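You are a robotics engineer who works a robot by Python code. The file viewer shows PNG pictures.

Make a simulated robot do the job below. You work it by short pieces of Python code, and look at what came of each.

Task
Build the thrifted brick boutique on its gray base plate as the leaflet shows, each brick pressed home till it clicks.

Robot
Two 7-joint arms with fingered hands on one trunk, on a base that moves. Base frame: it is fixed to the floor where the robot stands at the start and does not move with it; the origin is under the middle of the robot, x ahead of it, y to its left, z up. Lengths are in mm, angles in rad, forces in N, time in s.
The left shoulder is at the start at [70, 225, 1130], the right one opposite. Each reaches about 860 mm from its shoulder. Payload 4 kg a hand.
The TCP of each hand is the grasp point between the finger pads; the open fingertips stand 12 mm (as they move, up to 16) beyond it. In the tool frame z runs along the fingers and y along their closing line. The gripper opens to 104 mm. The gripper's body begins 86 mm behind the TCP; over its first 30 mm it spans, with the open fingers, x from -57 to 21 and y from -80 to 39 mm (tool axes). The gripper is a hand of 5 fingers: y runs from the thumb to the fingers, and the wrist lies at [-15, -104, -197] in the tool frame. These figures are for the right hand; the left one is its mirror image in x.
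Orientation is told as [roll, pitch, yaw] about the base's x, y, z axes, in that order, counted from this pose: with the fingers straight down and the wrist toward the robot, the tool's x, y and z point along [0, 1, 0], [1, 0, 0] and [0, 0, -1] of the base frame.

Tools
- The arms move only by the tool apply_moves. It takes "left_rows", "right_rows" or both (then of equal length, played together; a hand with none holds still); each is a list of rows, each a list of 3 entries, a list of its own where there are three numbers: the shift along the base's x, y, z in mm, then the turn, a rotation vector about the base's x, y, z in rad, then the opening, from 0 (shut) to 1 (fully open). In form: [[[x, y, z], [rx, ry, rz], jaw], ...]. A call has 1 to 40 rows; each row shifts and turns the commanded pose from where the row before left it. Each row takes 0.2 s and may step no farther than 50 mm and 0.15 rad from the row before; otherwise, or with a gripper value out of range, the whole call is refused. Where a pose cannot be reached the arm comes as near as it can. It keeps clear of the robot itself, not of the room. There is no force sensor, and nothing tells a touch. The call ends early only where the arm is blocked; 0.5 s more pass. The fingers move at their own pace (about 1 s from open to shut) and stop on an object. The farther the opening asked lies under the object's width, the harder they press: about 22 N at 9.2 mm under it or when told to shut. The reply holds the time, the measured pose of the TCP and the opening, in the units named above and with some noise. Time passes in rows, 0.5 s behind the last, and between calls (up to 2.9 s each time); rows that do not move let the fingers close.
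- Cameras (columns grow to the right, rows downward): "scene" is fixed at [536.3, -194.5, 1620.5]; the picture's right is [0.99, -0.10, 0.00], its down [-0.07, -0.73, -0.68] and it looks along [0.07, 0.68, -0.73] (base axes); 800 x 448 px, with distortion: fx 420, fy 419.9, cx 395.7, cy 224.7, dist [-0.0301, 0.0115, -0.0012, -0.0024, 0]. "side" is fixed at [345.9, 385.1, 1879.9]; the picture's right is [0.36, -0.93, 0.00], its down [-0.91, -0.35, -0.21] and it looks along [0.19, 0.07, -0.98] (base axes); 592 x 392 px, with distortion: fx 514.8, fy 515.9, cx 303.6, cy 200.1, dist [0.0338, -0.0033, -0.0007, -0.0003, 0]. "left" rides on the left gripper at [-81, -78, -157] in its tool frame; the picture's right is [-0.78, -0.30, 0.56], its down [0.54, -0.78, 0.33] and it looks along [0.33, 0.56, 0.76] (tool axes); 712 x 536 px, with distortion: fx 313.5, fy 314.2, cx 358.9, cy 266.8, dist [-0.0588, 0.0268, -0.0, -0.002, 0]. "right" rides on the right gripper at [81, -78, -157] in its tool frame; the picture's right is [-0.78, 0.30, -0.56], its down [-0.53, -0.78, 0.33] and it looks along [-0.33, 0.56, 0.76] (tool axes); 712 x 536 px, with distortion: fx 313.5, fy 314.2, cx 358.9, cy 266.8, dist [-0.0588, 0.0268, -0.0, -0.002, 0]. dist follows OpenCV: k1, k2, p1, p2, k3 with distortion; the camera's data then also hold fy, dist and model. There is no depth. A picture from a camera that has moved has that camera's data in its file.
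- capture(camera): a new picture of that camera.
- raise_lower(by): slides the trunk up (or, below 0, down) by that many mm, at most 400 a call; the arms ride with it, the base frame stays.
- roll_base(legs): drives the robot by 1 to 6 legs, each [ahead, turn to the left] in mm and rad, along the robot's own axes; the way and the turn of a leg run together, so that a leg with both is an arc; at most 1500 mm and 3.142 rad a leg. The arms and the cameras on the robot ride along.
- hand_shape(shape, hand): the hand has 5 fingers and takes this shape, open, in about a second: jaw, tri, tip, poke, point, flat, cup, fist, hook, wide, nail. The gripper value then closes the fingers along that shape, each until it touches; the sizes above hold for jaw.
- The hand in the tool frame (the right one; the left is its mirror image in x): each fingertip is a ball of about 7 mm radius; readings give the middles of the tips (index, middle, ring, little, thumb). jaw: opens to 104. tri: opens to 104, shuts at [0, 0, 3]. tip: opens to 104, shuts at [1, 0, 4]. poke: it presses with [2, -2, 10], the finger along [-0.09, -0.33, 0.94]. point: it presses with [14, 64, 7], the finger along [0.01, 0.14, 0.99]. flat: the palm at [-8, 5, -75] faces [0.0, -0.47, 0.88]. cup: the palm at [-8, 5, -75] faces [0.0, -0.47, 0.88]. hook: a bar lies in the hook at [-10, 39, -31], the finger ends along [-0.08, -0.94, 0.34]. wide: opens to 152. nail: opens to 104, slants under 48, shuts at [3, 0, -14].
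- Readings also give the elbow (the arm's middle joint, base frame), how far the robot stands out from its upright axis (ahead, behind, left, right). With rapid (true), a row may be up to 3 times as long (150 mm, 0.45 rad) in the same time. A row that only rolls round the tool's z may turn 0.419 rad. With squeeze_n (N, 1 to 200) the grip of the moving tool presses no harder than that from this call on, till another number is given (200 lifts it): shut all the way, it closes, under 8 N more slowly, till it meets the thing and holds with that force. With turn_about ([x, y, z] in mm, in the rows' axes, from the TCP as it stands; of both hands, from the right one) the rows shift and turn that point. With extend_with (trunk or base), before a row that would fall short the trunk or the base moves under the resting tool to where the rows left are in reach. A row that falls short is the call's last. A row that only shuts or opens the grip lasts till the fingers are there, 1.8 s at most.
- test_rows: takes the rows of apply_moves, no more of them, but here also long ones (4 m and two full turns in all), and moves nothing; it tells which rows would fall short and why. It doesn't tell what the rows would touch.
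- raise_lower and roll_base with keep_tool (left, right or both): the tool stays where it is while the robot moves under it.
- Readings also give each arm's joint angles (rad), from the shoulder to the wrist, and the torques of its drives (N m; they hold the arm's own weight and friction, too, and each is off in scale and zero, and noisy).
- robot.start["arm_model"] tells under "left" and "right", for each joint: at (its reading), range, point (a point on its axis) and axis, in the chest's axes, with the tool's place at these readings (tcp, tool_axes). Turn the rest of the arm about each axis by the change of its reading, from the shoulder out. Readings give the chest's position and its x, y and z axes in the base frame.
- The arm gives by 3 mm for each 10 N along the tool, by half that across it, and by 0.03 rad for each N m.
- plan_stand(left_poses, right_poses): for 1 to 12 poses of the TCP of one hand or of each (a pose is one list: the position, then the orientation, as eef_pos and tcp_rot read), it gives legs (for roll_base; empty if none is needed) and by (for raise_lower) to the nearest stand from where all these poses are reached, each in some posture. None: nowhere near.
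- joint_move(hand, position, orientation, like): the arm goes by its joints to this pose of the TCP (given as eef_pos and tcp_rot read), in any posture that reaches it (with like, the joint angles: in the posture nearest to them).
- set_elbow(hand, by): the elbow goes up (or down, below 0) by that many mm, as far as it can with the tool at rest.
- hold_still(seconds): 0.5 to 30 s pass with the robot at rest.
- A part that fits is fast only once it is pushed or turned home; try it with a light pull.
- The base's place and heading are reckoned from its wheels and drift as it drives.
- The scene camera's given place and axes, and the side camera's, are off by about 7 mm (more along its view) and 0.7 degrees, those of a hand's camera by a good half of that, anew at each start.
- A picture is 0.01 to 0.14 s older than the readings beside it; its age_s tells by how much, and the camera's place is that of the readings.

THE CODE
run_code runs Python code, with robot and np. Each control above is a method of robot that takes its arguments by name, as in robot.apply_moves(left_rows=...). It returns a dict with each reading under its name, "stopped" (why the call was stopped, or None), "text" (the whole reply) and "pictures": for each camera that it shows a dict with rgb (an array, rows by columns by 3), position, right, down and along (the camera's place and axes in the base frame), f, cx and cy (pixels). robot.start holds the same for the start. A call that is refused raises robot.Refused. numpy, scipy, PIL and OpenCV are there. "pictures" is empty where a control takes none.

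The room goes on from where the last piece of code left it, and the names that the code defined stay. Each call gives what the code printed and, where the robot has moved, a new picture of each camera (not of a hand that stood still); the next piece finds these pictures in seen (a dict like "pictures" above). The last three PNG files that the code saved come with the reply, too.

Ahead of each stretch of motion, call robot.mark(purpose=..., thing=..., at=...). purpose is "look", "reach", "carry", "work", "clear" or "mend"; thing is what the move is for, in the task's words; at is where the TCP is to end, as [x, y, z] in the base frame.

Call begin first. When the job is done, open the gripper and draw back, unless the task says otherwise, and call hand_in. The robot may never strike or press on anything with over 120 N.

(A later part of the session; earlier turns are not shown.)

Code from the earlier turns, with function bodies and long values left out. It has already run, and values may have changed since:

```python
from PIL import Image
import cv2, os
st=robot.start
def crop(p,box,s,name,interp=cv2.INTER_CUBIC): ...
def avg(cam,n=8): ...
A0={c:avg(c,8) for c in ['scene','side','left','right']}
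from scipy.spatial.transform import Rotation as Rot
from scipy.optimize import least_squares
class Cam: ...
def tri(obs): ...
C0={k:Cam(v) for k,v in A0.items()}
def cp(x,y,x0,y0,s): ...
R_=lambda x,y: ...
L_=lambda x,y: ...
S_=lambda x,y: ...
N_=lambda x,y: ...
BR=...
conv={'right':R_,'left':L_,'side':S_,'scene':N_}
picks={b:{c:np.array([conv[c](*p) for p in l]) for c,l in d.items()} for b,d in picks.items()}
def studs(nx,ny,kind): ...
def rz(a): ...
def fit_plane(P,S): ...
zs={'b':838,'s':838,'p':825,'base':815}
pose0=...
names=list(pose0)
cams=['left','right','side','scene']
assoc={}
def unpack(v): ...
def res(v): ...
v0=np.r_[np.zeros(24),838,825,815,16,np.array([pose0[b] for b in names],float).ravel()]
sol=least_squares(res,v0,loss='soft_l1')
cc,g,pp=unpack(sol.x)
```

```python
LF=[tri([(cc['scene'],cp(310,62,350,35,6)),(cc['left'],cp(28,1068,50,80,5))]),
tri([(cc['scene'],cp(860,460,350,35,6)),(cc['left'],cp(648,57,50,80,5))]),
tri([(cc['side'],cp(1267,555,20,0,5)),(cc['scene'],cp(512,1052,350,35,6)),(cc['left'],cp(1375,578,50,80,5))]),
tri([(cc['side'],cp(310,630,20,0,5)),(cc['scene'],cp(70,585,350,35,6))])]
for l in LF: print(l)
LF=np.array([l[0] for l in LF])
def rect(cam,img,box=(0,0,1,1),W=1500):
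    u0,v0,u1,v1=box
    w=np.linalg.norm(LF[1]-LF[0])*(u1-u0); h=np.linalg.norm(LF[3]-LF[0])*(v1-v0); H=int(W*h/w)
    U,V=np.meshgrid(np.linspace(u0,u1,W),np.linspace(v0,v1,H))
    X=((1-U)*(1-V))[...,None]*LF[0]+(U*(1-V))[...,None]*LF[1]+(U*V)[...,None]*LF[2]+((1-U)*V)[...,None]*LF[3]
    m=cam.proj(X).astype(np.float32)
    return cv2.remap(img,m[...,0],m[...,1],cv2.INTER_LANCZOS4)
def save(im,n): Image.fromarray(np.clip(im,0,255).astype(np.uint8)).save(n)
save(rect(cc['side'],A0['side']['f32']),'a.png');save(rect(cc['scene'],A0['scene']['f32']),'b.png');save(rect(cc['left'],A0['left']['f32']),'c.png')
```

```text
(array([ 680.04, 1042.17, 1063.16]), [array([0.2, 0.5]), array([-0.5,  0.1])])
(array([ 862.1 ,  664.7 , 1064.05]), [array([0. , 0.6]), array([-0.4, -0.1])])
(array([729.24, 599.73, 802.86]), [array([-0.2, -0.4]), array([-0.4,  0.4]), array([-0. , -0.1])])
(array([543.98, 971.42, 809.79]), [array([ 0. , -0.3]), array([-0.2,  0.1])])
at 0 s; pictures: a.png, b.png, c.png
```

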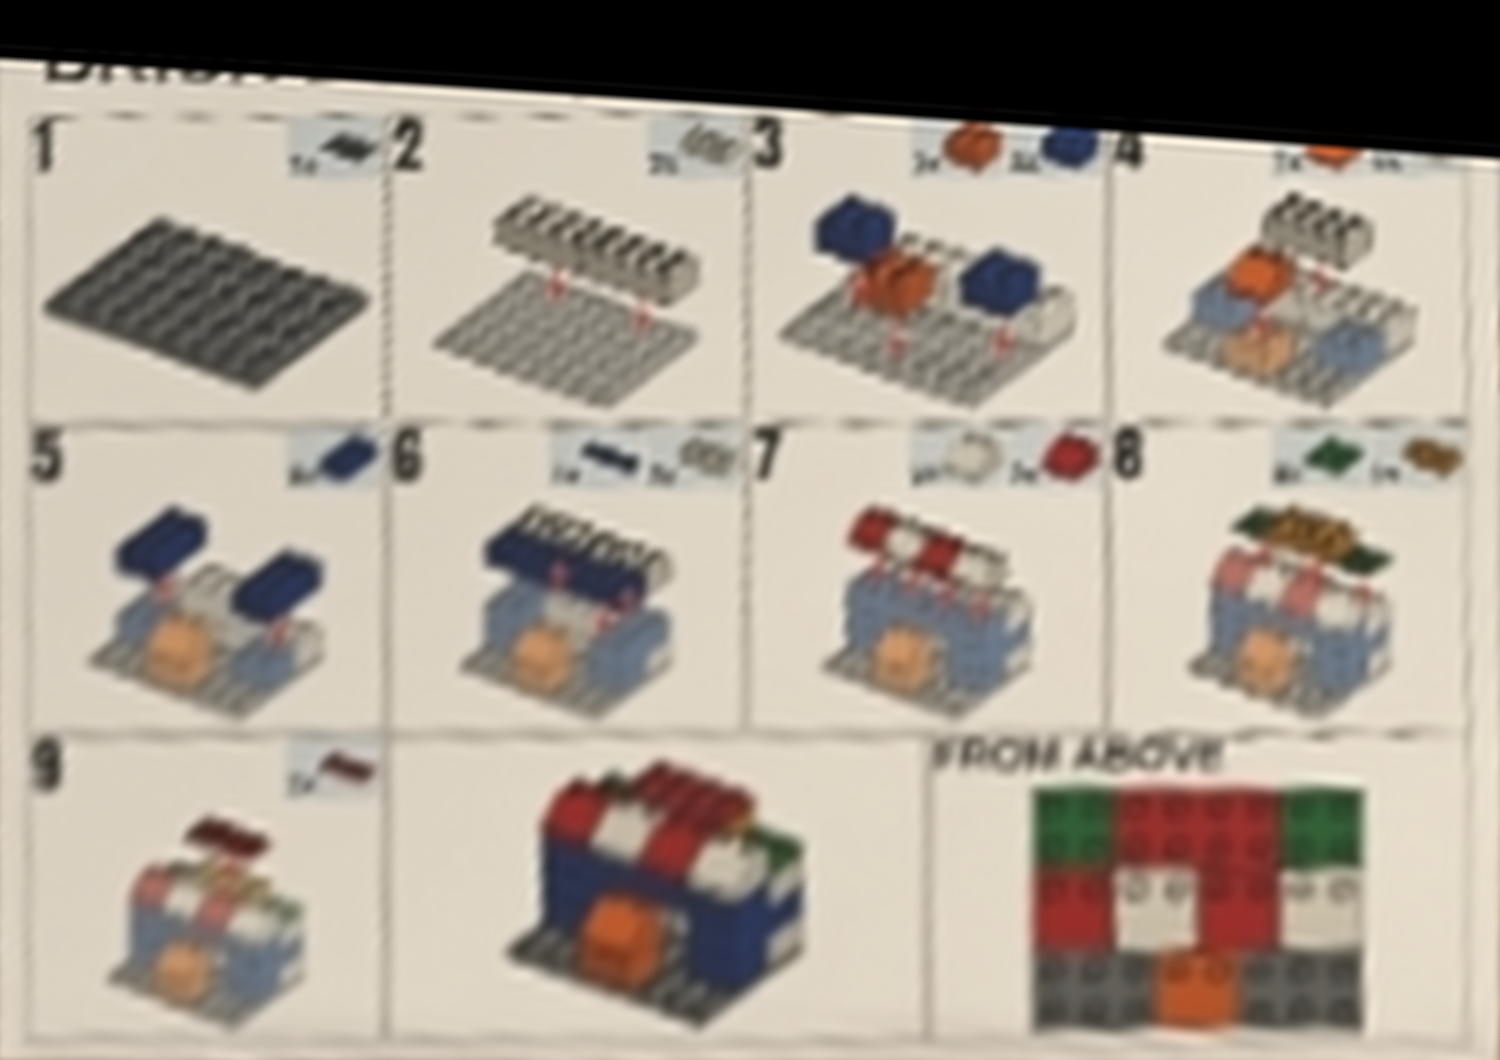

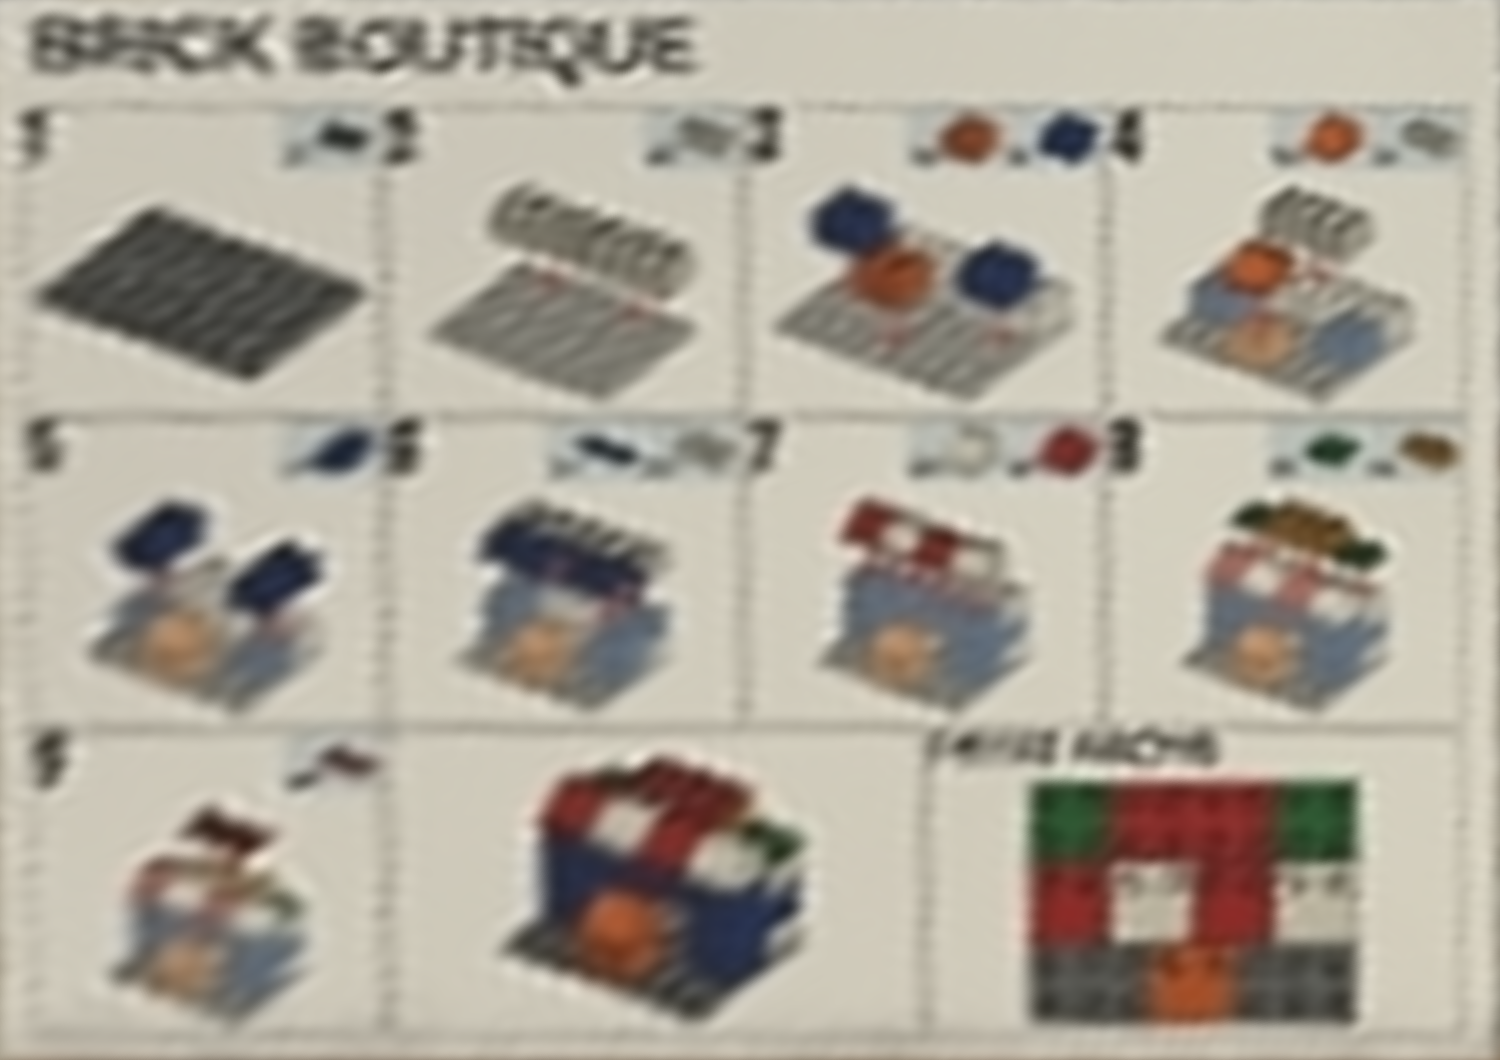

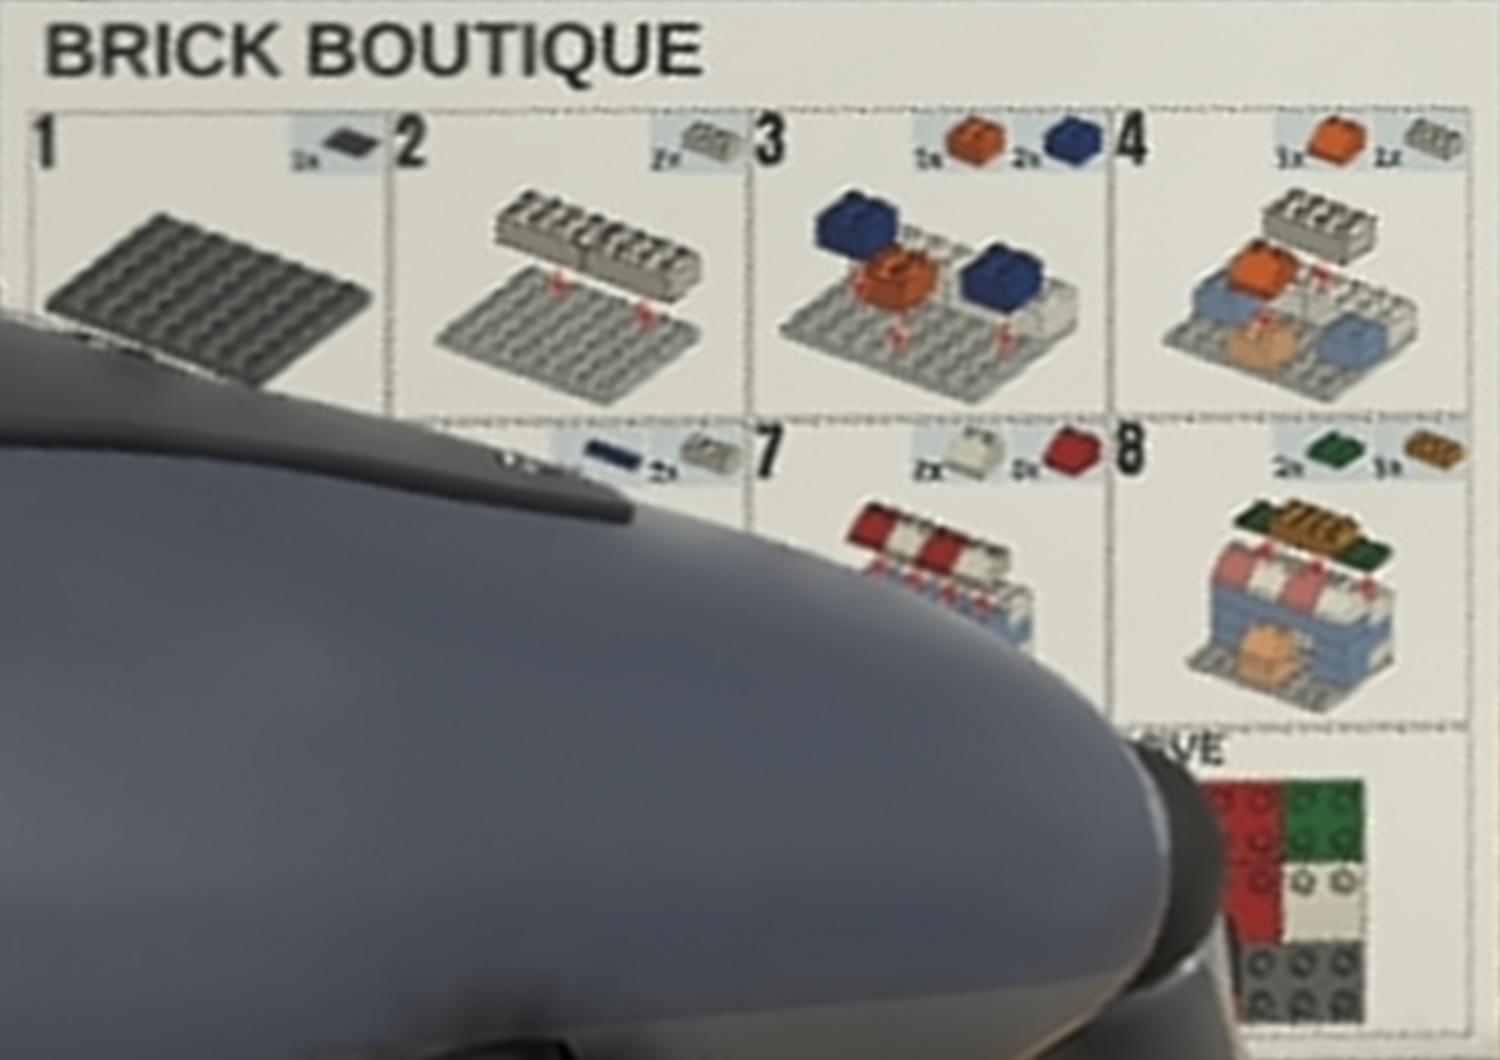

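```python
rs=[robot.capture(camera='right') for i in range(12)]
print(rs[0].keys())
Cs=np.array([r['pictures']['right']['position'] for r in rs]); print(Cs, Cs.std(0))
print(np.array([r['pictures']['right']['along'] for r in rs]).std(0)*1000)
print([m for m in dir(robot) if not m.startswith('_')])
crop(A0['scene'],(150,90,320,200),7,'a.png',cv2.INTER_LANCZOS4)
crop(A0['right'],(280,180,600,460),4,'b.png',cv2.INTER_LANCZOS4)
crop(A0['side'],(130,230,592,392),3,'c.png',cv2.INTER_LANCZOS4)
for nm,uv in [('tabFL',(75,313)),('tabF',(290,296)),('tabFR',(500,286)),('tabBL',(80,127))]:
    print(nm,cc['side'].onz(np.array(uv,float),801))
print('foot',cc['left'].onz(np.array([[475,452],[360,520]],float),30),cc['right'].onz(np.array([[292,355],[375,333]],float),30))
```

```text
dict_keys(['stopped', 'text', 'taken', 'pictures'])
[[ 357.   165.3 1233.3]
 [ 357.   165.3 1233.3]
 [ 357.   165.3 1233.3]
 [ 357.   165.3 1233.3]
 [ 357.   165.3 1233.3]
 [ 357.   165.3 1233.3]
 [ 357.   165.3 1233.3]
 [ 357.   165.3 1233.3]
 [ 357.   165.3 1233.3]
 [ 357.   165.3 1233.3]
 [ 357.   165.3 1233.3]
 [ 357.   165.3 1233.3]] [0. 0. 0.]
[0. 0. 0.]
['Refused', 'start']
tabFL [179.92 811.97 801.  ]
tabF [366.19 417.41 801.  ]
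tabFR [540.87  20.54 801.  ]
tabBL [540.83 977.83 801.  ]
foot [[ 228.3   775.87   30.  ]
 [ 153.44 1283.01   30.  ]] [[ 685.05 -230.13   30.  ]
 [ 958.37 -567.64   30.  ]]
at 0 s; pictures: a.png, b.png, c.png
```

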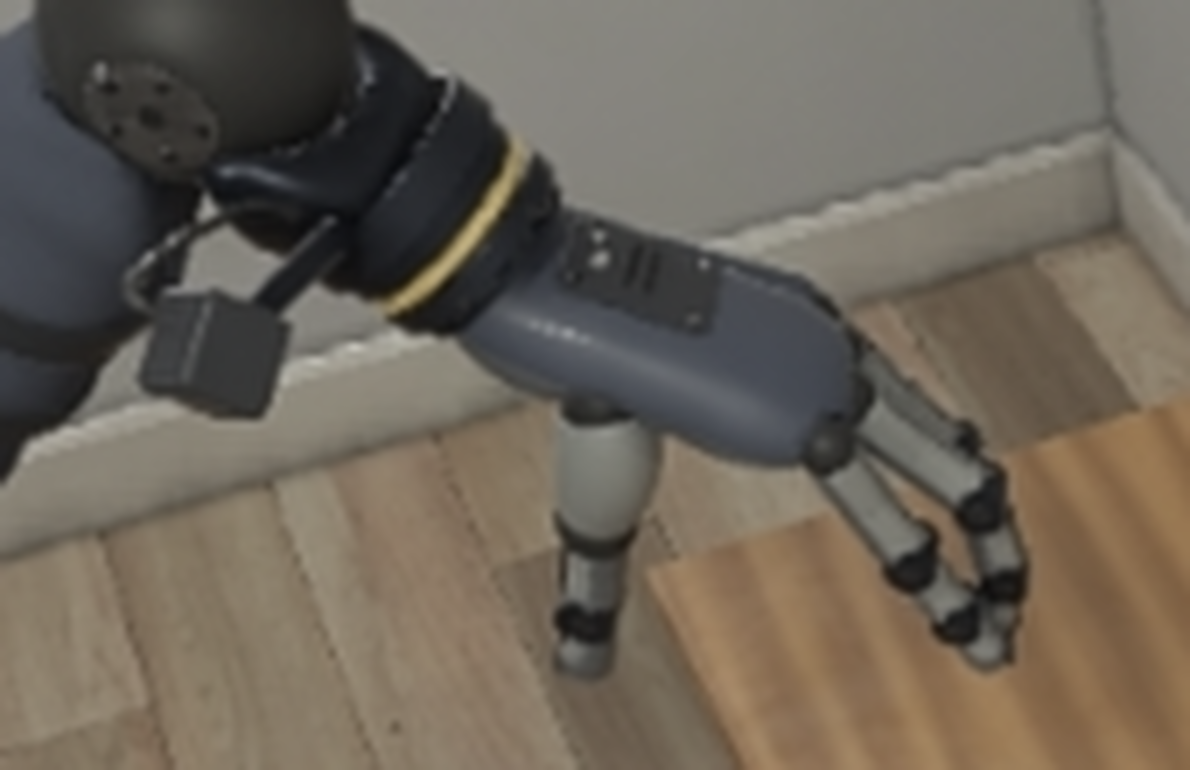

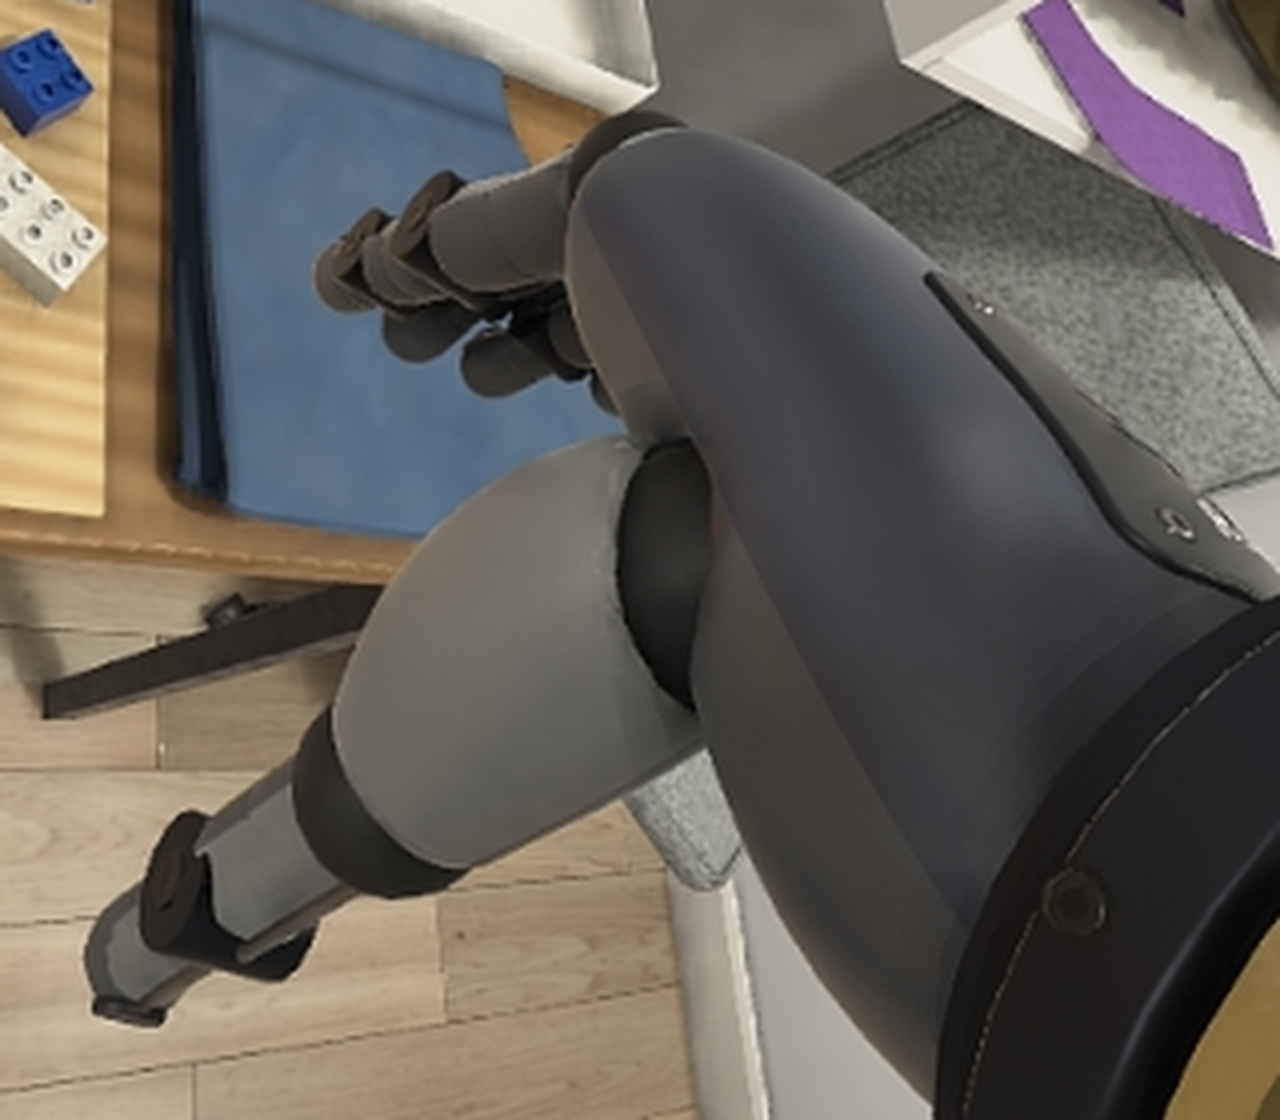

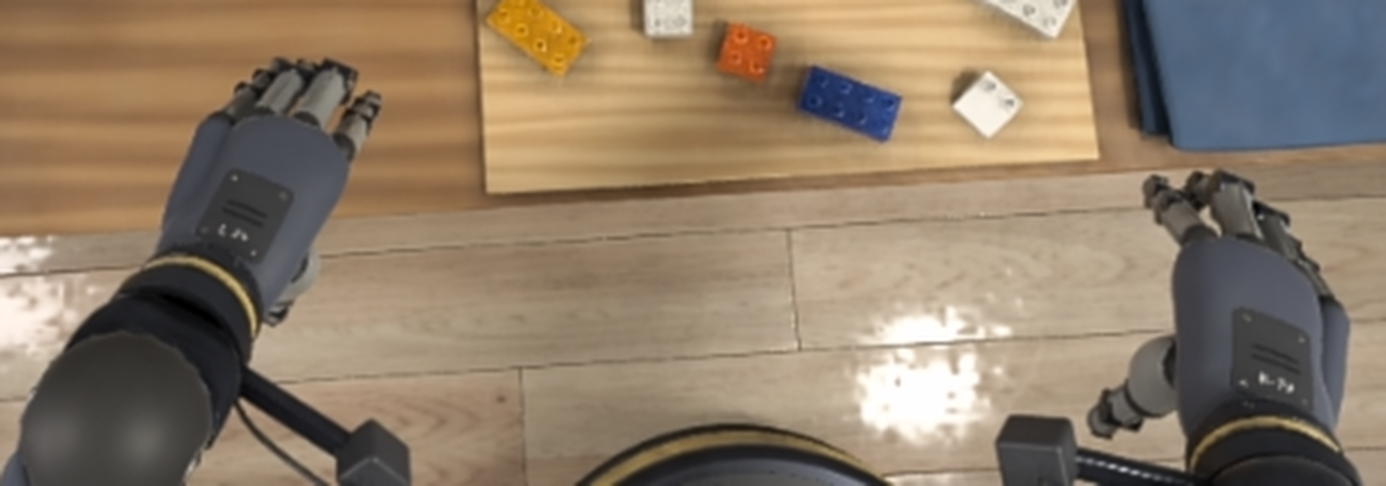

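```python
AM=st['arm_model']
R0=np.array([[0,1,0],[1,0,0],[0,0,-1.]]).T
def fk(h,q,full=False):
    m=AM[h]; R=np.eye(3); t=np.zeros(3); pts=[];axs=[]
    for i in range(7):
        p=np.array(m['point'][i]); a=np.array(m['axis'][i]); a=a/np.linalg.norm(a)
        pts.append(R@p+t); axs.append(R@a)
        Ri=Rot.from_rotvec(a*(q[i]-m['at'][i])).as_matrix()
        t=R@(p-Ri@p)+t; R=R@Ri
    P=R@np.array(m['tcp'])+t; Rt=R@np.array(m['tool_axes']).T
    return (P,Rt,np.array(pts),np.array(axs)) if full else (P,Rt)
def ik(h,P,Rt,q0,it=60):
    rg=np.array(AM[h]['range']); q=np.array(q0,float); mid=rg.mean(1); half=(rg[:,1]-rg[:,0])/2
    for k in range(it):
        p,R,pts,axs=fk(h,q,True)
        e=np.r_[(P-p)/300,Rot.from_matrix(Rt@R.T).as_rotvec()]
        J=np.vstack([np.cross(axs,p-pts).T/300,axs.T])
        Ji=J.T@np.linalg.inv(J@J.T+1e-3*np.eye(6))
        z=(q-mid)/half; g=-0.5*z**7/half*2
        dq=Ji@e+(np.eye(7)-Ji@J)@g*(k<it-10)
        dq*=min(1,0.4/(np.abs(dq).max()+1e-9))
        q=np.clip(q+dq,rg[:,0],rg[:,1])
    p,R,pts,axs=fk(h,q,True)
    err=np.linalg.norm(P-p)+300*np.linalg.norm(Rot.from_matrix(Rt@R.T).as_rotvec())
    return q,err,np.min(half-np.abs(q-mid)),pts
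PL=pp['BASE'].copy(); aT=np.radians(PL[2])
def toT(xy): return rz(-aT)[:2,:2]@(np.array(xy[:2])-PL[:2])
def frT(uw): return rz(aT)[:2,:2]@np.array(uw[:2],float)+PL[:2]
BT={b:np.r_[toT(pp[b]),(pp[b][2]-PL[2]+180)%360-180] for b in names}
for b in names: print(b,BT[b])
print('robot',toT([0,0]))
import matplotlib
```

```text
W1 [337.17   7.57  84.56]
W2 [402.78 -11.96  72.92]
W3 [ 432.81 -178.63   84.68]
W4 [ 561.47 -132.23  131.87]
W5 [ 675.43 -206.23  143.71]
B4a [ 547.17 -267.96  154.26]
B4b [548.57 -55.5  163.45]
B8 [696.91 -22.65  90.91]
B2a [ 683.3  -141.16  130.7 ]
B2b [627.73  -9.03 122.54]
O2 [ 482.03 -226.89   66.23]
Y [ 340.56 -198.49  136.54]
OS [459.02  22.85 -29.08]
RSa [376.18 -91.41  16.49]
RSb [626.74  39.28  -2.07]
WSa [628.56 -73.15 154.83]
WSb [ 641.4  -277.12  -49.59]
Ga [471.25 -70.58 101.34]
Gb [530.59  -6.15  86.44]
RP [ 495.35 -137.32   85.46]
BASE [0. 0. 0.]
robot [ 502.55 -821.76]
Traceback (most recent call last):
  File "code8", line 33, in <module>
    import matplotlib
ModuleNotFoundError: No module named 'matplotlib'
at 0 s; pictures: none, as the robot has not moved
```

```python
def Rpsi(psi): # tool rotation in T frame (u,w,z): psi=0 -> tool y along +w
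    return rz(np.radians(psi+90))@R0
picksT=[('W1',85),('W3',85),('W5',-36),('W4',-48),('B4a',64),('B8',1),('B2a',41),('B2b',32),('RSb',88),('OS',61),('WSa',155),('WSb',40),('Y',46)]
poses=[(np.r_[BT[b][:2],820],ps) for b,ps in picksT]+[(np.array([-48,0,815]),90),(np.array([-32,32,815]),0),(np.array([-48,32,900]),90),(np.array([-48,0,900]),0),(np.array([48,0,900]),0)]
def evalstand(ur,wr,hd,zc,verbose=False,h='right',poses=poses):
    Rc=rz(np.radians(90+hd)); c=np.array([ur,wr,zc]); out=[]
    for P,ps in poses:
        best=None
        for q0 in ([0.8,0.6,-0.8,1.2,-1.2,1.3,-0.5],AM['right']['at']):
            q,e,m,pts=ik(h,Rc.T@(P-c),Rc.T@Rpsi(ps),q0,40)
            sc=m if e<1 else -e/100
            if best is None or sc>best[0]: best=(sc,q,pts)
            if sc>0.4: break
        out.append(best[0])
        if verbose: print(P,ps,round(best[0],2),best[1],Rc@best[2][3]+c)
    return np.array(out)
import time; t0=time.time()
for ur,wr,hd,zc in [(180,-580,0,1130),(180,-580,15,1130),(200,-560,25,1130),(150,-540,10,1130),(200,-580,15,1200),(220,-600,20,1100),(160,-560,10,1200)]:
    o=evalstand(ur,wr,hd,zc); print((ur,wr,hd,zc),o)
print(time.time()-t0)
def base_pose(P,ps): return [*frT(P[:2]),P[2],0,0,float(np.radians(ps+90)+aT)]
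try:
    r=robot.plan_stand(right_poses=[[float(x) for x in base_pose(P,ps)] for P,ps in [poses[i] for i in (0,2,4,5,8,10,11,13,14,15,16,17)]]); print(r['text'])
except Exception as e: print(e)
```

```text
(180, -580, 0, 1130) [ 0.83  0.51  0.31  0.32  0.36 -0.02  0.84  0.47 -0.26  0.69  0.17  0.45  0.13 -0.58 -0.38 -0.27 -0.07  0.32]
(180, -580, 15, 1130) [ 0.83  0.37  0.26  0.18  0.32 -0.29  0.48 -3.05  0.4   0.7   0.18  0.33 -0.2   0.46  0.39  0.49  0.38  0.65]
(200, -560, 25, 1130) [ 0.74  0.23  0.06  0.04  0.26 -0.34 -3.99 -2.62  0.35  0.61  0.38  0.18 -1.39  0.29  0.59  0.27  0.56  0.57]
(150, -540, 10, 1130) [ 0.83  0.34  0.28  0.15  0.35 -0.67  0.49  0.57  0.4   0.72  0.18  0.35 -0.56  0.37  0.38  0.38  0.36  0.63]
(200, -580, 15, 1200) [ 0.89  0.45  0.04  0.17  0.38  0.14  0.64 -3.16  0.44  0.75  0.3   0.53  0.11  0.4   0.27  0.39  0.3   0.59]
(220, -600, 20, 1100) [ 0.73  0.3   0.15  0.12  0.21  0.08  0.37 -2.25  0.43  0.57  0.12 -3.31 -0.58  0.46  0.39  0.47  0.38  0.63]
(160, -560, 10, 1200) [ 0.95  0.49  0.11  0.16  0.46 -0.65  0.69  0.18 -0.06  0.83  0.28  0.55  0.12  0.43  0.3   0.42  0.31  0.59]
7.304483890533447
legs: [[0.0, 1.107], [503.1, 0.0], [0.0, -0.583]]
by: 0.0
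at 0 s; pictures: scene, side
```

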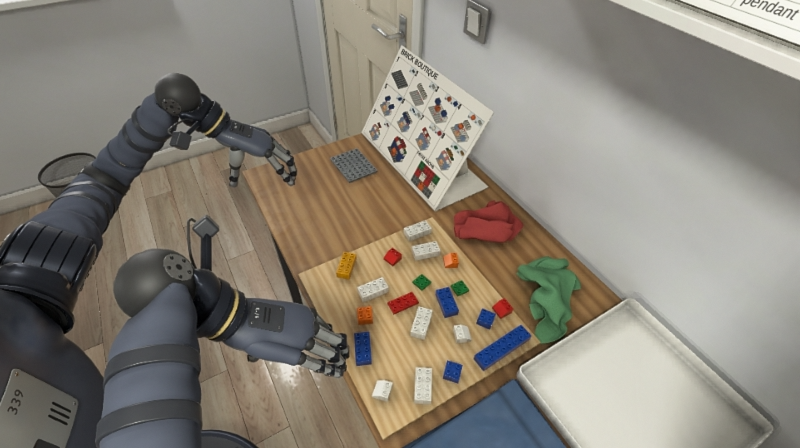

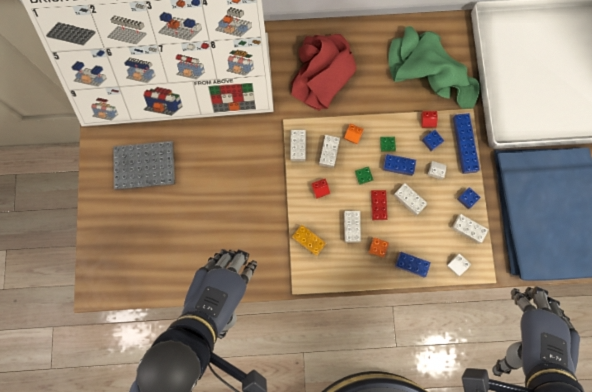

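```python
def rodr(a,t):
    K=np.array([[0,-a[2],a[1]],[a[2],0,-a[0]],[-a[1],a[0],0]]); return np.eye(3)+np.sin(t)*K+(1-np.cos(t))*K@K
_M={h:(np.array(AM[h]['point']),np.array(AM[h]['axis'])/np.linalg.norm(AM[h]['axis'],axis=1,keepdims=True),np.array(AM[h]['at']),np.array(AM[h]['tcp']),np.array(AM[h]['tool_axes']).T,np.array(AM[h]['range'])) for h in AM}
def fk(h,q,full=False):
    p_,a_,at,tcp,ta,rg=_M[h]; R=np.eye(3); t=np.zeros(3); pts=[];axs=[]
    for i in range(7):
        pts.append(R@p_[i]+t); axs.append(R@a_[i]); Ri=rodr(a_[i],q[i]-at[i]); t=R@(p_[i]-Ri@p_[i])+t; R=R@Ri
    return (R@tcp+t,R@ta,np.array(pts),np.array(axs)) if full else (R@tcp+t,R@ta)
def logR(R): return cv2.Rodrigues(R)[0].ravel()
def ik(h,P,Rt,q0,it=60):
    rg=_M[h][5]; q=np.array(q0,float); mid=rg.mean(1); half=(rg[:,1]-rg[:,0])/2
    for k in range(it):
        p,R,pts,axs=fk(h,q,True)
        e=np.r_[(P-p)/300,logR(Rt@R.T)]
        J=np.vstack([np.cross(axs,p-pts).T/300,axs.T])
        Ji=J.T@np.linalg.inv(J@J.T+3e-4*np.eye(6))
        mg=half-np.abs(q-mid); g=-np.sign(q-mid)*np.exp(-mg/0.25)*0.4
        n=np.linalg.svd(J)[2][-1]
        dq=Ji@e; dq*=min(1,0.3/(np.abs(dq).max()+1e-9)); dq+=n*(n@g)*(k<it-6)
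        q=np.clip(q+dq,rg[:,0],rg[:,1])
    p,R,pts,axs=fk(h,q,True)
    err=np.linalg.norm(P-p)+300*np.linalg.norm(logR(Rt@R.T))
    return q,err,np.min(half-np.abs(q-mid)),pts
for ur,wr,hd,zc in [(180,-520,0,1130),(180,-540,10,1130),(200,-500,5,1130),(200,-520,10,1130),(200,-500,5,1200),(200,-520,10,1200),(220,-520,15,1200),(160,-500,0,1200),(200,-480,5,1250)]:
    o=evalstand(ur,wr,hd,zc); print((ur,wr,hd,zc),o)
evalstand(200,-520,10,1180,True)
```

```text
(180, -520, 0, 1130) [ 0.74  0.32  0.18  0.14  0.24  0.06  0.6   0.42  0.47  0.58  0.25  0.38 -0.31  0.2   0.06  0.16  0.05  0.34]
(180, -540, 10, 1130) [ 0.75  0.29  0.2   0.1   0.26  0.    0.48  0.56  0.47  0.62  0.2   0.32 -0.58  0.37  0.29  0.41  0.27  0.55]
(200, -500, 5, 1130) [ 0.63  0.18  0.08  0.01  0.14  0.24  0.47  0.7   0.55  0.48  0.24  0.31 -1.05  0.29  0.12  0.28  0.1   0.38]
(200, -520, 10, 1130) [ 0.66  0.2   0.11  0.02  0.17  0.22  0.44  0.51  0.54  0.52  0.21  0.31 -1.01  0.31  0.23  0.34  0.21  0.49]
(200, -500, 5, 1200) [0.73 0.3  0.01 0.06 0.27 0.38 0.64 0.48 0.62 0.57 0.34 0.43 0.   0.26 0.09 0.26 0.08 0.36]
(200, -520, 10, 1200) [0.76 0.32 0.04 0.07 0.29 0.47 0.62 0.47 0.62 0.62 0.33 0.46 0.01 0.36 0.2  0.37 0.19 0.47]
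(220, -520, 15, 1200) [ 0.7   0.26 -0.03  0.04  0.24  0.58  0.58 -2.55  0.7   0.57  0.36  0.35 -0.27  0.37  0.25  0.35  0.24  0.52]
(160, -500, 0, 1200) [ 0.86  0.4   0.06  0.09  0.38 -0.03  0.75  0.63  0.51  0.72  0.32  0.55  0.05  0.26  0.11  0.26  0.11  0.38]
(200, -480, 5, 1250) [ 0.78  0.36 -0.21 -0.42  0.36  0.53  0.77  0.64  0.7   0.63  0.42  0.53  0.1   0.24  0.06  0.26  0.07  0.34]
[337.17   7.57 820.  ] 85 0.73 [ 0.89  1.01 -1.15  1.68 -1.45  0.97  2.27] [ 648.44 -213.95 1065.8 ]
[ 432.81 -178.63  820.  ] 85 0.28 [ 0.33  1.63 -1.    2.24 -1.32  0.55  2.09] [ 733.45 -345.46 1186.15]
[ 675.43 -206.23  820.  ] -36 0.08 [ 1.61  2.28 -2.26  2.32 -2.78  0.86 -1.77] [ 701.52 -565.83 1158.43]
[ 561.47 -132.23  820.  ] -48 0.11 [ 1.02  1.58 -1.75  2.4  -2.75  1.42 -0.98] [ 732.68 -342.57 1168.15]
[ 547.17 -267.96  820.  ] 64 0.25 [ 0.24  2.04 -1.47  2.26  0.34  0.3   0.41] [ 713.54 -387.78 1307.94]
[696.91 -22.65 820.  ] 1 0.42 [ 0.28  1.76 -1.02  1.72 -1.92  0.21 -2.58] [ 732.59 -357.16 1224.84]
[ 683.3  -141.16  820.  ] 41 0.56 [-0.17  2.   -1.05  1.76  0.63  0.55  0.69] [ 706.63 -328.47 1298.84]
[627.73  -9.03 820.  ] 32 0.56 [-0.59  1.93 -0.33  1.66  0.2   0.25  1.4 ] [ 703.02 -282.62 1260.57]
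[626.74  39.28 820.  ] 88 0.6 [ 0.88  1.18 -1.05  0.96 -1.05  1.41  1.37] [ 682.88 -245.63 1096.57]
[459.02  22.85 820.  ] 61 0.59 [ 0.77  1.28 -1.1   1.69 -1.39  0.76  2.41] [ 701.45 -275.16 1106.31]
[628.56 -73.15 820.  ] 155 0.3 [ 1.18  1.29 -1.57  1.31 -1.21  1.71  0.59] [ 697.97 -256.09 1136.91]
[ 641.4  -277.12  820.  ] 40 0.42 [-0.07  2.09 -1.5   2.09  1.08  0.65 -0.  ] [ 699.   -349.46 1327.18]
[ 340.56 -198.49  820.  ] 46 -0.3 [-0.48  0.17  0.14  2.51 -2.57  1.51  2.67] [ 491.1  -533.18  883.39]
[-48   0 815] 90 0.37 [ 1.07 -0.03 -1.25  1.01 -1.86  0.98  2.61] [ 330.75 -129.92 1026.93]
[-32  32 815] 0 0.21 [ 1.36 -0.19 -1.85  1.07 -2.32  1.27 -1.45] [ 274.96 -119.02 1107.66]
[-48  32 900] 90 0.38 [ 1.28 -0.03 -1.31  0.97 -1.65  1.04  2.61] [ 327.34 -104.74 1090.35]
[-48   0 900] 0 0.2 [ 1.54 -0.2  -1.8   1.23 -2.18  1.42 -1.4 ] [ 270.06 -112.84 1165.  ]
[ 48   0 900] 0 0.48 [ 1.63  0.08 -1.89  1.62 -2.18  1.4  -1.28] [ 358.31  -85.74 1191.84]
at 0 s; pictures: none, as the robot has not moved
```

```python
picksT=[('W1',85),('W3',85),('W5',-36),('W5',144),('W4',132),('B4a',64),('B8',1),('B2a',131),('B2b',122),('RSb',88),('OS',61),('WSa',155),('WSb',40),('Y',46)]
poses=[(np.r_[BT[b][:2],820],ps) for b,ps in picksT]+[(np.array([-48,0,815]),90),(np.array([-32,32,815]),0),(np.array([-48,32,900]),90),(np.array([-48,0,900]),0),(np.array([48,0,900]),0)]
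def evalstand(ur,wr,hd,zc,verbose=False,h='right'):
    Rc=rz(np.radians(90+hd)); c=np.array([ur,wr,zc]); out=[]
    for P,ps in poses:
        best=None
        for q0 in ([0.8,0.9,-1.1,1.5,1.6,-1.1,1.7-ps/50],[0.6,0.5,-0.7,1.8,1.6,-1.1,1.7-ps/50]):
            q,e,m,pts=ik(h,Rc.T@(P-c),Rc.T@Rpsi(ps),q0,40)
            sc=min(m,-q[5]) if e<1 else -e/100
            if best is None or sc>best[0]: best=(sc,q,pts)
            if sc>0.4: break
        out.append(best[0])
        if verbose: print(P,ps,round(best[0],2),best[1],Rc@best[2][3]+c)
    return np.array(out)
for s in [(180,-540,10,1130),(180,-560,10,1130),(180,-570,15,1130),(200,-570,15,1130),(180,-540,10,1180),(180,-560,15,1180),(160,-550,10,1160),(200,-570,20,1160)]:
    o=evalstand(*s); print(s,o)
evalstand(180,-560,12,1150,True)
```

```text
(180, -540, 10, 1130) [ 0.86  0.29  0.2   0.42  0.43  0.26  0.42  0.29  0.25  0.44  0.86  0.19  0.21 -0.75  0.46  0.31  0.43  0.28  0.55]
(180, -560, 10, 1130) [ 0.86  0.35  0.23  0.41  0.39  0.29  0.47  0.24  0.22  0.4   0.95  0.19  0.26 -0.29  0.42  0.3   0.38  0.28  0.56]
(180, -570, 15, 1130) [ 0.89  0.34  0.24  0.37  0.45  0.31  0.38  0.34  0.21  0.4   0.91  0.16  0.17 -0.43  0.55  0.42  0.52  0.4   0.55]
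(200, -570, 15, 1130) [ 0.9   0.31  0.19  0.43  0.47  0.25  0.38  0.39  0.25  0.45  0.9   0.18  0.17 -0.51  0.48  0.35  0.45  0.34  0.55]
(180, -540, 10, 1180) [0.92 0.36 0.28 0.4  0.51 0.33 0.3  0.38 0.3  0.48 0.85 0.26 0.29 0.01 0.42 0.29 0.41 0.28 0.54]
(180, -560, 15, 1180) [0.94 0.39 0.31 0.33 0.56 0.37 0.22 0.42 0.27 0.46 0.8  0.25 0.22 0.02 0.53 0.41 0.52 0.4  0.54]
(160, -550, 10, 1160) [0.91 0.39 0.31 0.36 0.44 0.37 0.37 0.29 0.22 0.39 0.92 0.21 0.28 0.   0.49 0.36 0.46 0.34 0.55]
(200, -570, 20, 1160) [ 0.87  0.32  0.24  0.35  0.64  0.28  0.17  0.45  0.29  0.5   0.73  0.23  0.11 -0.37  0.61  0.48  0.6   0.46  0.53]
[337.17   7.57 820.  ] 85 0.91 [ 0.88  1.02 -1.01  1.57  1.74 -1.1  -0.95] [ 620.61 -240.05 1039.41]
[ 432.81 -178.63  820.  ] 85 0.36 [ 0.54  1.69 -1.1   2.15  2.04 -0.67 -1.2 ] [ 709.05 -379.7  1173.65]
[ 675.43 -206.23  820.  ] -36 0.26 [ 0.72  2.1  -1.64  2.26  0.26 -0.65  1.97] [ 695.38 -480.11 1260.41]
[ 675.43 -206.23  820.  ] 144 0.4 [ 0.53  1.7  -1.09  1.52  2.1  -1.57 -2.6 ] [ 709.   -379.98 1175.02]
[ 561.47 -132.23  820.  ] 132 0.45 [ 0.71  1.47 -1.04  1.57  2.07 -1.55 -2.11] [ 696.69 -337.03 1118.08]
[ 547.17 -267.96  820.  ] 64 0.32 [ 1.1   2.15 -1.85  2.2   2.26 -0.6  -1.52] [ 697.36 -530.48 1219.76]
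[696.91 -22.65 820.  ] 1 0.37 [ 0.68  1.73 -1.25  1.6   1.62 -0.37  0.11] [ 710.79 -391.81 1179.33]
[ 683.3  -141.16  820.  ] 131 0.31 [ 0.65  1.51 -1.02  1.22  2.08 -1.7  -2.45] [ 700.81 -347.08 1127.42]
[627.73  -9.03 820.  ] 122 0.24 [ 1.22  1.1  -1.47  0.72  2.09 -1.76 -2.33] [ 632.7  -232.03 1094.73]
[626.74  39.28 820.  ] 88 0.43 [ 1.02  1.08 -1.02  0.66  2.   -1.58 -1.85] [ 631.59 -238.48 1070.59]
[459.02  22.85 820.  ] 61 0.91 [ 0.72  1.27 -0.91  1.57  1.8  -0.91 -0.81] [ 671.76 -298.23 1072.3 ]
[628.56 -73.15 820.  ] 155 0.21 [ 1.34  1.25 -1.69  1.13  1.96 -1.8  -2.65] [ 661.81 -265.45 1119.35]
[ 641.4  -277.12  820.  ] 40 0.25 [ 1.28  2.32 -1.97  2.03  2.31 -0.62 -1.41] [ 676.85 -591.92 1203.98]
[ 340.56 -198.49  820.  ] 46 -0.15 [ 0.55  1.53 -1.2   2.51  0.54 -0.72  0.76] [ 702.42 -353.08 1124.94]
[-48   0 815] 90 0.47 [ 1.19  0.07 -1.34  0.99  1.49 -0.97 -0.58] [ 323.66 -141.93 1033.06]
[-32  32 815] 0 0.34 [ 1.28 -0.06 -1.58  1.11  0.66 -1.37  1.5 ] [ 281.79 -145.53 1055.76]
[-48  32 900] 90 0.44 [ 1.36  0.04 -1.31  0.89  1.61 -1.08 -0.62] [ 311.96 -129.15 1085.38]
[-48   0 900] 0 0.33 [ 1.52 -0.07 -1.67  1.25  0.91 -1.46  1.61] [ 274.31 -134.17 1131.69]
[ 48   0 900] 0 0.55 [ 1.58  0.22 -1.74  1.61  0.92 -1.45  1.7 ] [ 368.99 -114.67 1149.96]
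at 0 s; pictures: none, as the robot has not moved
```

```python
for nm,uv in [('wall far L',(10,210)),('wall far',(150,168)),('corner',(308,122)),('bin',(62,190)),('door',(335,140))]:
    X=cc['scene'].onz(np.array(uv,float),0); print(nm,X,toT(X))
tgt=frT([170,-565]); hd=np.radians(100)+aT
d=tgt-np.array([1,-2.1]); a1=np.arctan2(d[1],d[0]); print(tgt,np.degrees(hd),a1,np.linalg.norm(d))
# base outline as seen
for uv in [(0,510),(60,472),(130,450),(190,460),(225,495),(236,530)]:
    print(cc['right'].onz(np.array(uv,float),250),end=' ')
print()
for uv in [(322,392),(345,377),(372,372),(400,377),(425,392)]:
    print(cc['side'].onz(np.array(uv,float),250),end=' ')
```

```text
wall far L [-1364.73  1575.29     0.  ] [-1515.   -1344.78]
wall far [-717.01 1875.89    0.  ] [-1496.62  -630.93]
corner [ 199.44 2285.12    0.  ] [-1456.2    371.92]
bin [-1155.58  1718.13     0.  ] [-1550.08 -1093.94]
door [ 381.31 2065.58    0.  ] [-1178.72   437.35]
[ 82.34 411.99] 36.370562580563515 1.376845887385787 422.00084293059143
[112.82 250.27 250.  ] [181.98 207.57 250.  ] [251.82 112.54 250.  ] [271.13 -23.92 250.  ] [ 225.26 -146.78  250.  ] [ 164.45 -212.27  250.  ] 
[148.28 241.56 250.  ] [212.7  191.81 250.  ] [255.31 120.72 250.  ] [272.17  37.52 250.  ] [258.93 -45.49 250.  ]
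at 0 s; pictures: none, as the robot has not moved
```

```python
robot.mark(purpose='reach',thing='bricks and gray base plate',at=[381,736,1125])
r=robot.raise_lower(by=50); print(r['stopped'])
r=robot.roll_base(legs=[[0,float(a1)],[422,0],[0,float(hd-a1)]]); print(r['text'])
```

```text
None
t: 9.3
left_eef_pos: [34.7, 1006.8, 1084.2]
left_tcp_rot: [0.0, 0.001, 0.652]
left_gripper_width: 103.6
left_shape: jaw
left_fingertips: [[-6.6, 58.0, 3.2], [11.7, 58.6, 4.7], [27.3, 60.4, 0.1], [42.5, 56.6, -18.8], [0.1, -59.6, 1.7]]
left_joint angles: [-0.665, 1.114, 1.363, 2.152, 1.491, -1.656, 0.131]
left_joint torques: [2.42, 10.22, 5.37, 0.42, 0.04, 1.04, -0.04]
left_elbow: [-254.6, 827.9, 1076.8]
right_eef_pos: [364.6, 743.6, 1126.4]
right_tcp_rot: [0.001, 0.0, 0.653]
right_gripper_width: 103.4
right_shape: jaw
right_fingertips: [[5.4, 58.3, 3.4], [-11.2, 59.3, 3.9], [-27.4, 59.4, 0.2], [-43.5, 56.8, -19.0], [-0.1, -58.9, 2.4]]
right_joint angles: [1.932, 0.096, -1.44, 1.854, -1.819, 1.745, -1.424]
right_joint torques: [14.58, 1.5, 6.8, -2.87, -0.82, 0.08, -0.03]
right_elbow: [517.8, 456.2, 1297.9]
trunk travel left (down, up): [-675.0, 265.0]
robot x, y, heading: [73.3, 414.4, 0.652]
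stands out: [509.0, 270.0, 592.0, 308.0]
chest position: [72.3, 413.7, 1180.4]
chest axes: [[0.7946, 0.6072, 0.0001], [-0.6072, 0.7946, -0.0006], [-0.0005, 0.0005, 1.0]]
at 9 s; pictures: scene, right, left, side
```

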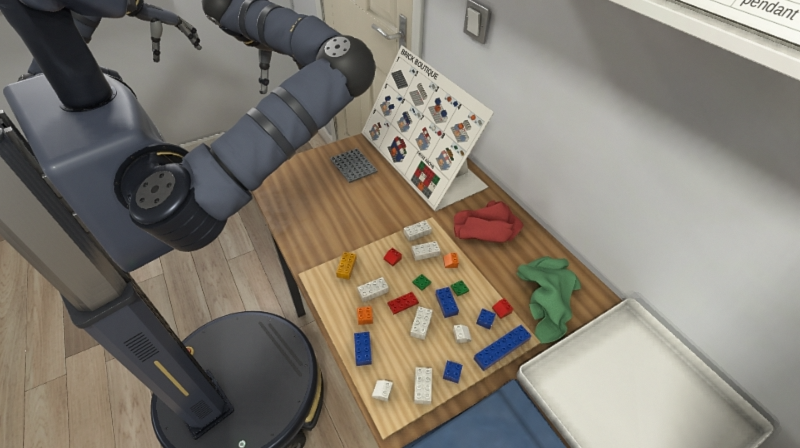

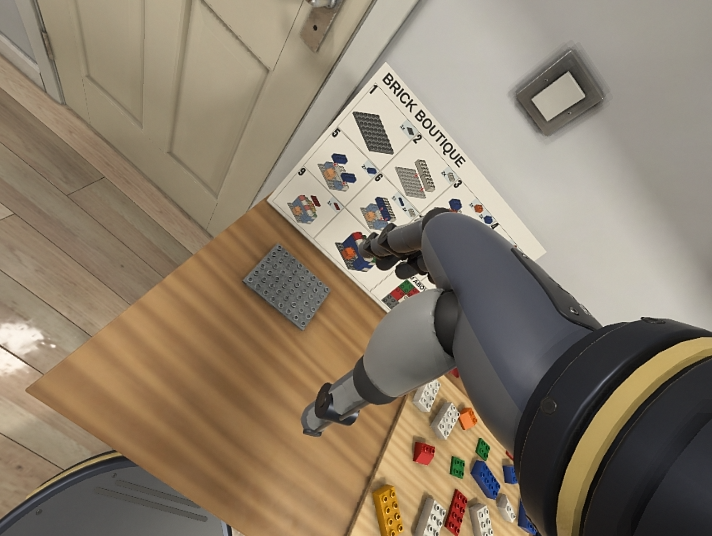

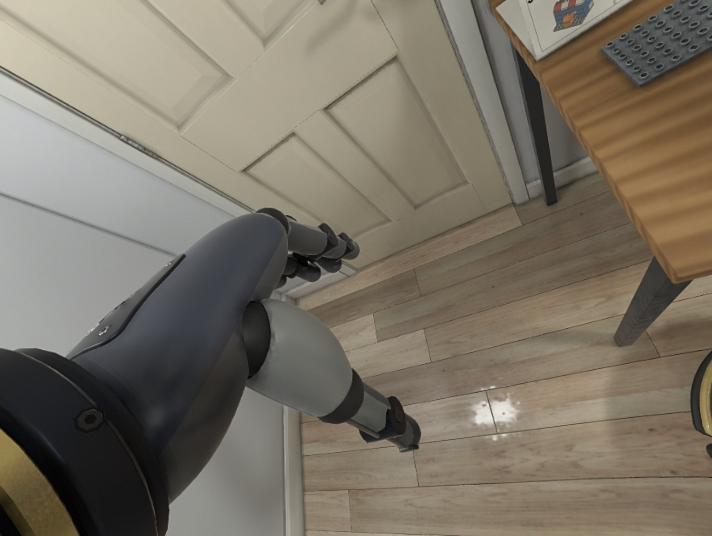

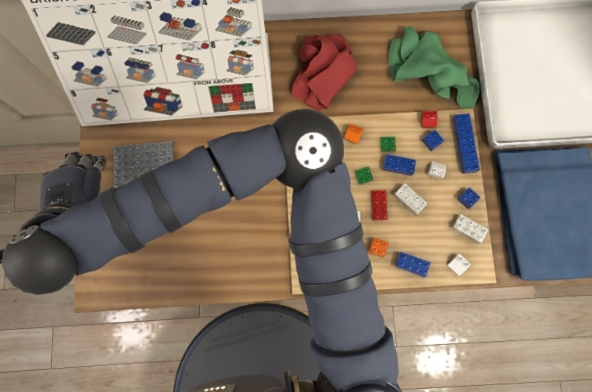

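```python
from scipy.ndimage import map_coordinates, gaussian_filter
LAST=r
def toolR(rpy): return Rot.from_euler('xyz',rpy).as_matrix()@R0
def rpy_of(R): return Rot.from_matrix(R@R0.T).as_euler('xyz')
V1={c:avg(c,6) for c in ['right','left']}
for h in ['right','left']:
  for rr,p in [(st,A0[h]),(r,V1[h])]:
    Rt=toolR(rr[h+'_tcp_rot']); c=Cam(p)
    print(h,Rt.T@(c.C-np.array(rr[h+'_eef_pos'])),np.round(c.R@Rt,4).tolist())
c=Cam(V1['right'])
save(rect(c,V1['right']['f32']),'a.png')
crop(V1['right'],(235,235,340,340),10,'b.png',cv2.INTER_LANCZOS4)
crop(V1['left'],(590,0,712,95),10,'c.png',cv2.INTER_LANCZOS4)
```

```text
right [  80.92  -76.48 -158.2 ] [[-0.7761, 0.2961, -0.5568], [-0.5353, -0.7761, 0.3335], [-0.3333, 0.5568, 0.7608]]
right [  81.17  -76.77 -157.32] [[-0.7748, 0.2965, -0.5584], [-0.5355, -0.7772, 0.3304], [-0.336, 0.5551, 0.761]]
left [ -82.12  -79.74 -156.22] [[-0.7762, -0.2955, 0.5569], [0.5349, -0.7762, 0.3337], [0.3337, 0.557, 0.7606]]
left [ -82.87  -79.14 -156.52] [[-0.7762, -0.2967, 0.5564], [0.5351, -0.7767, 0.3323], [0.3335, 0.5557, 0.7616]]
at 9 s; pictures: a.png, b.png, c.png
```

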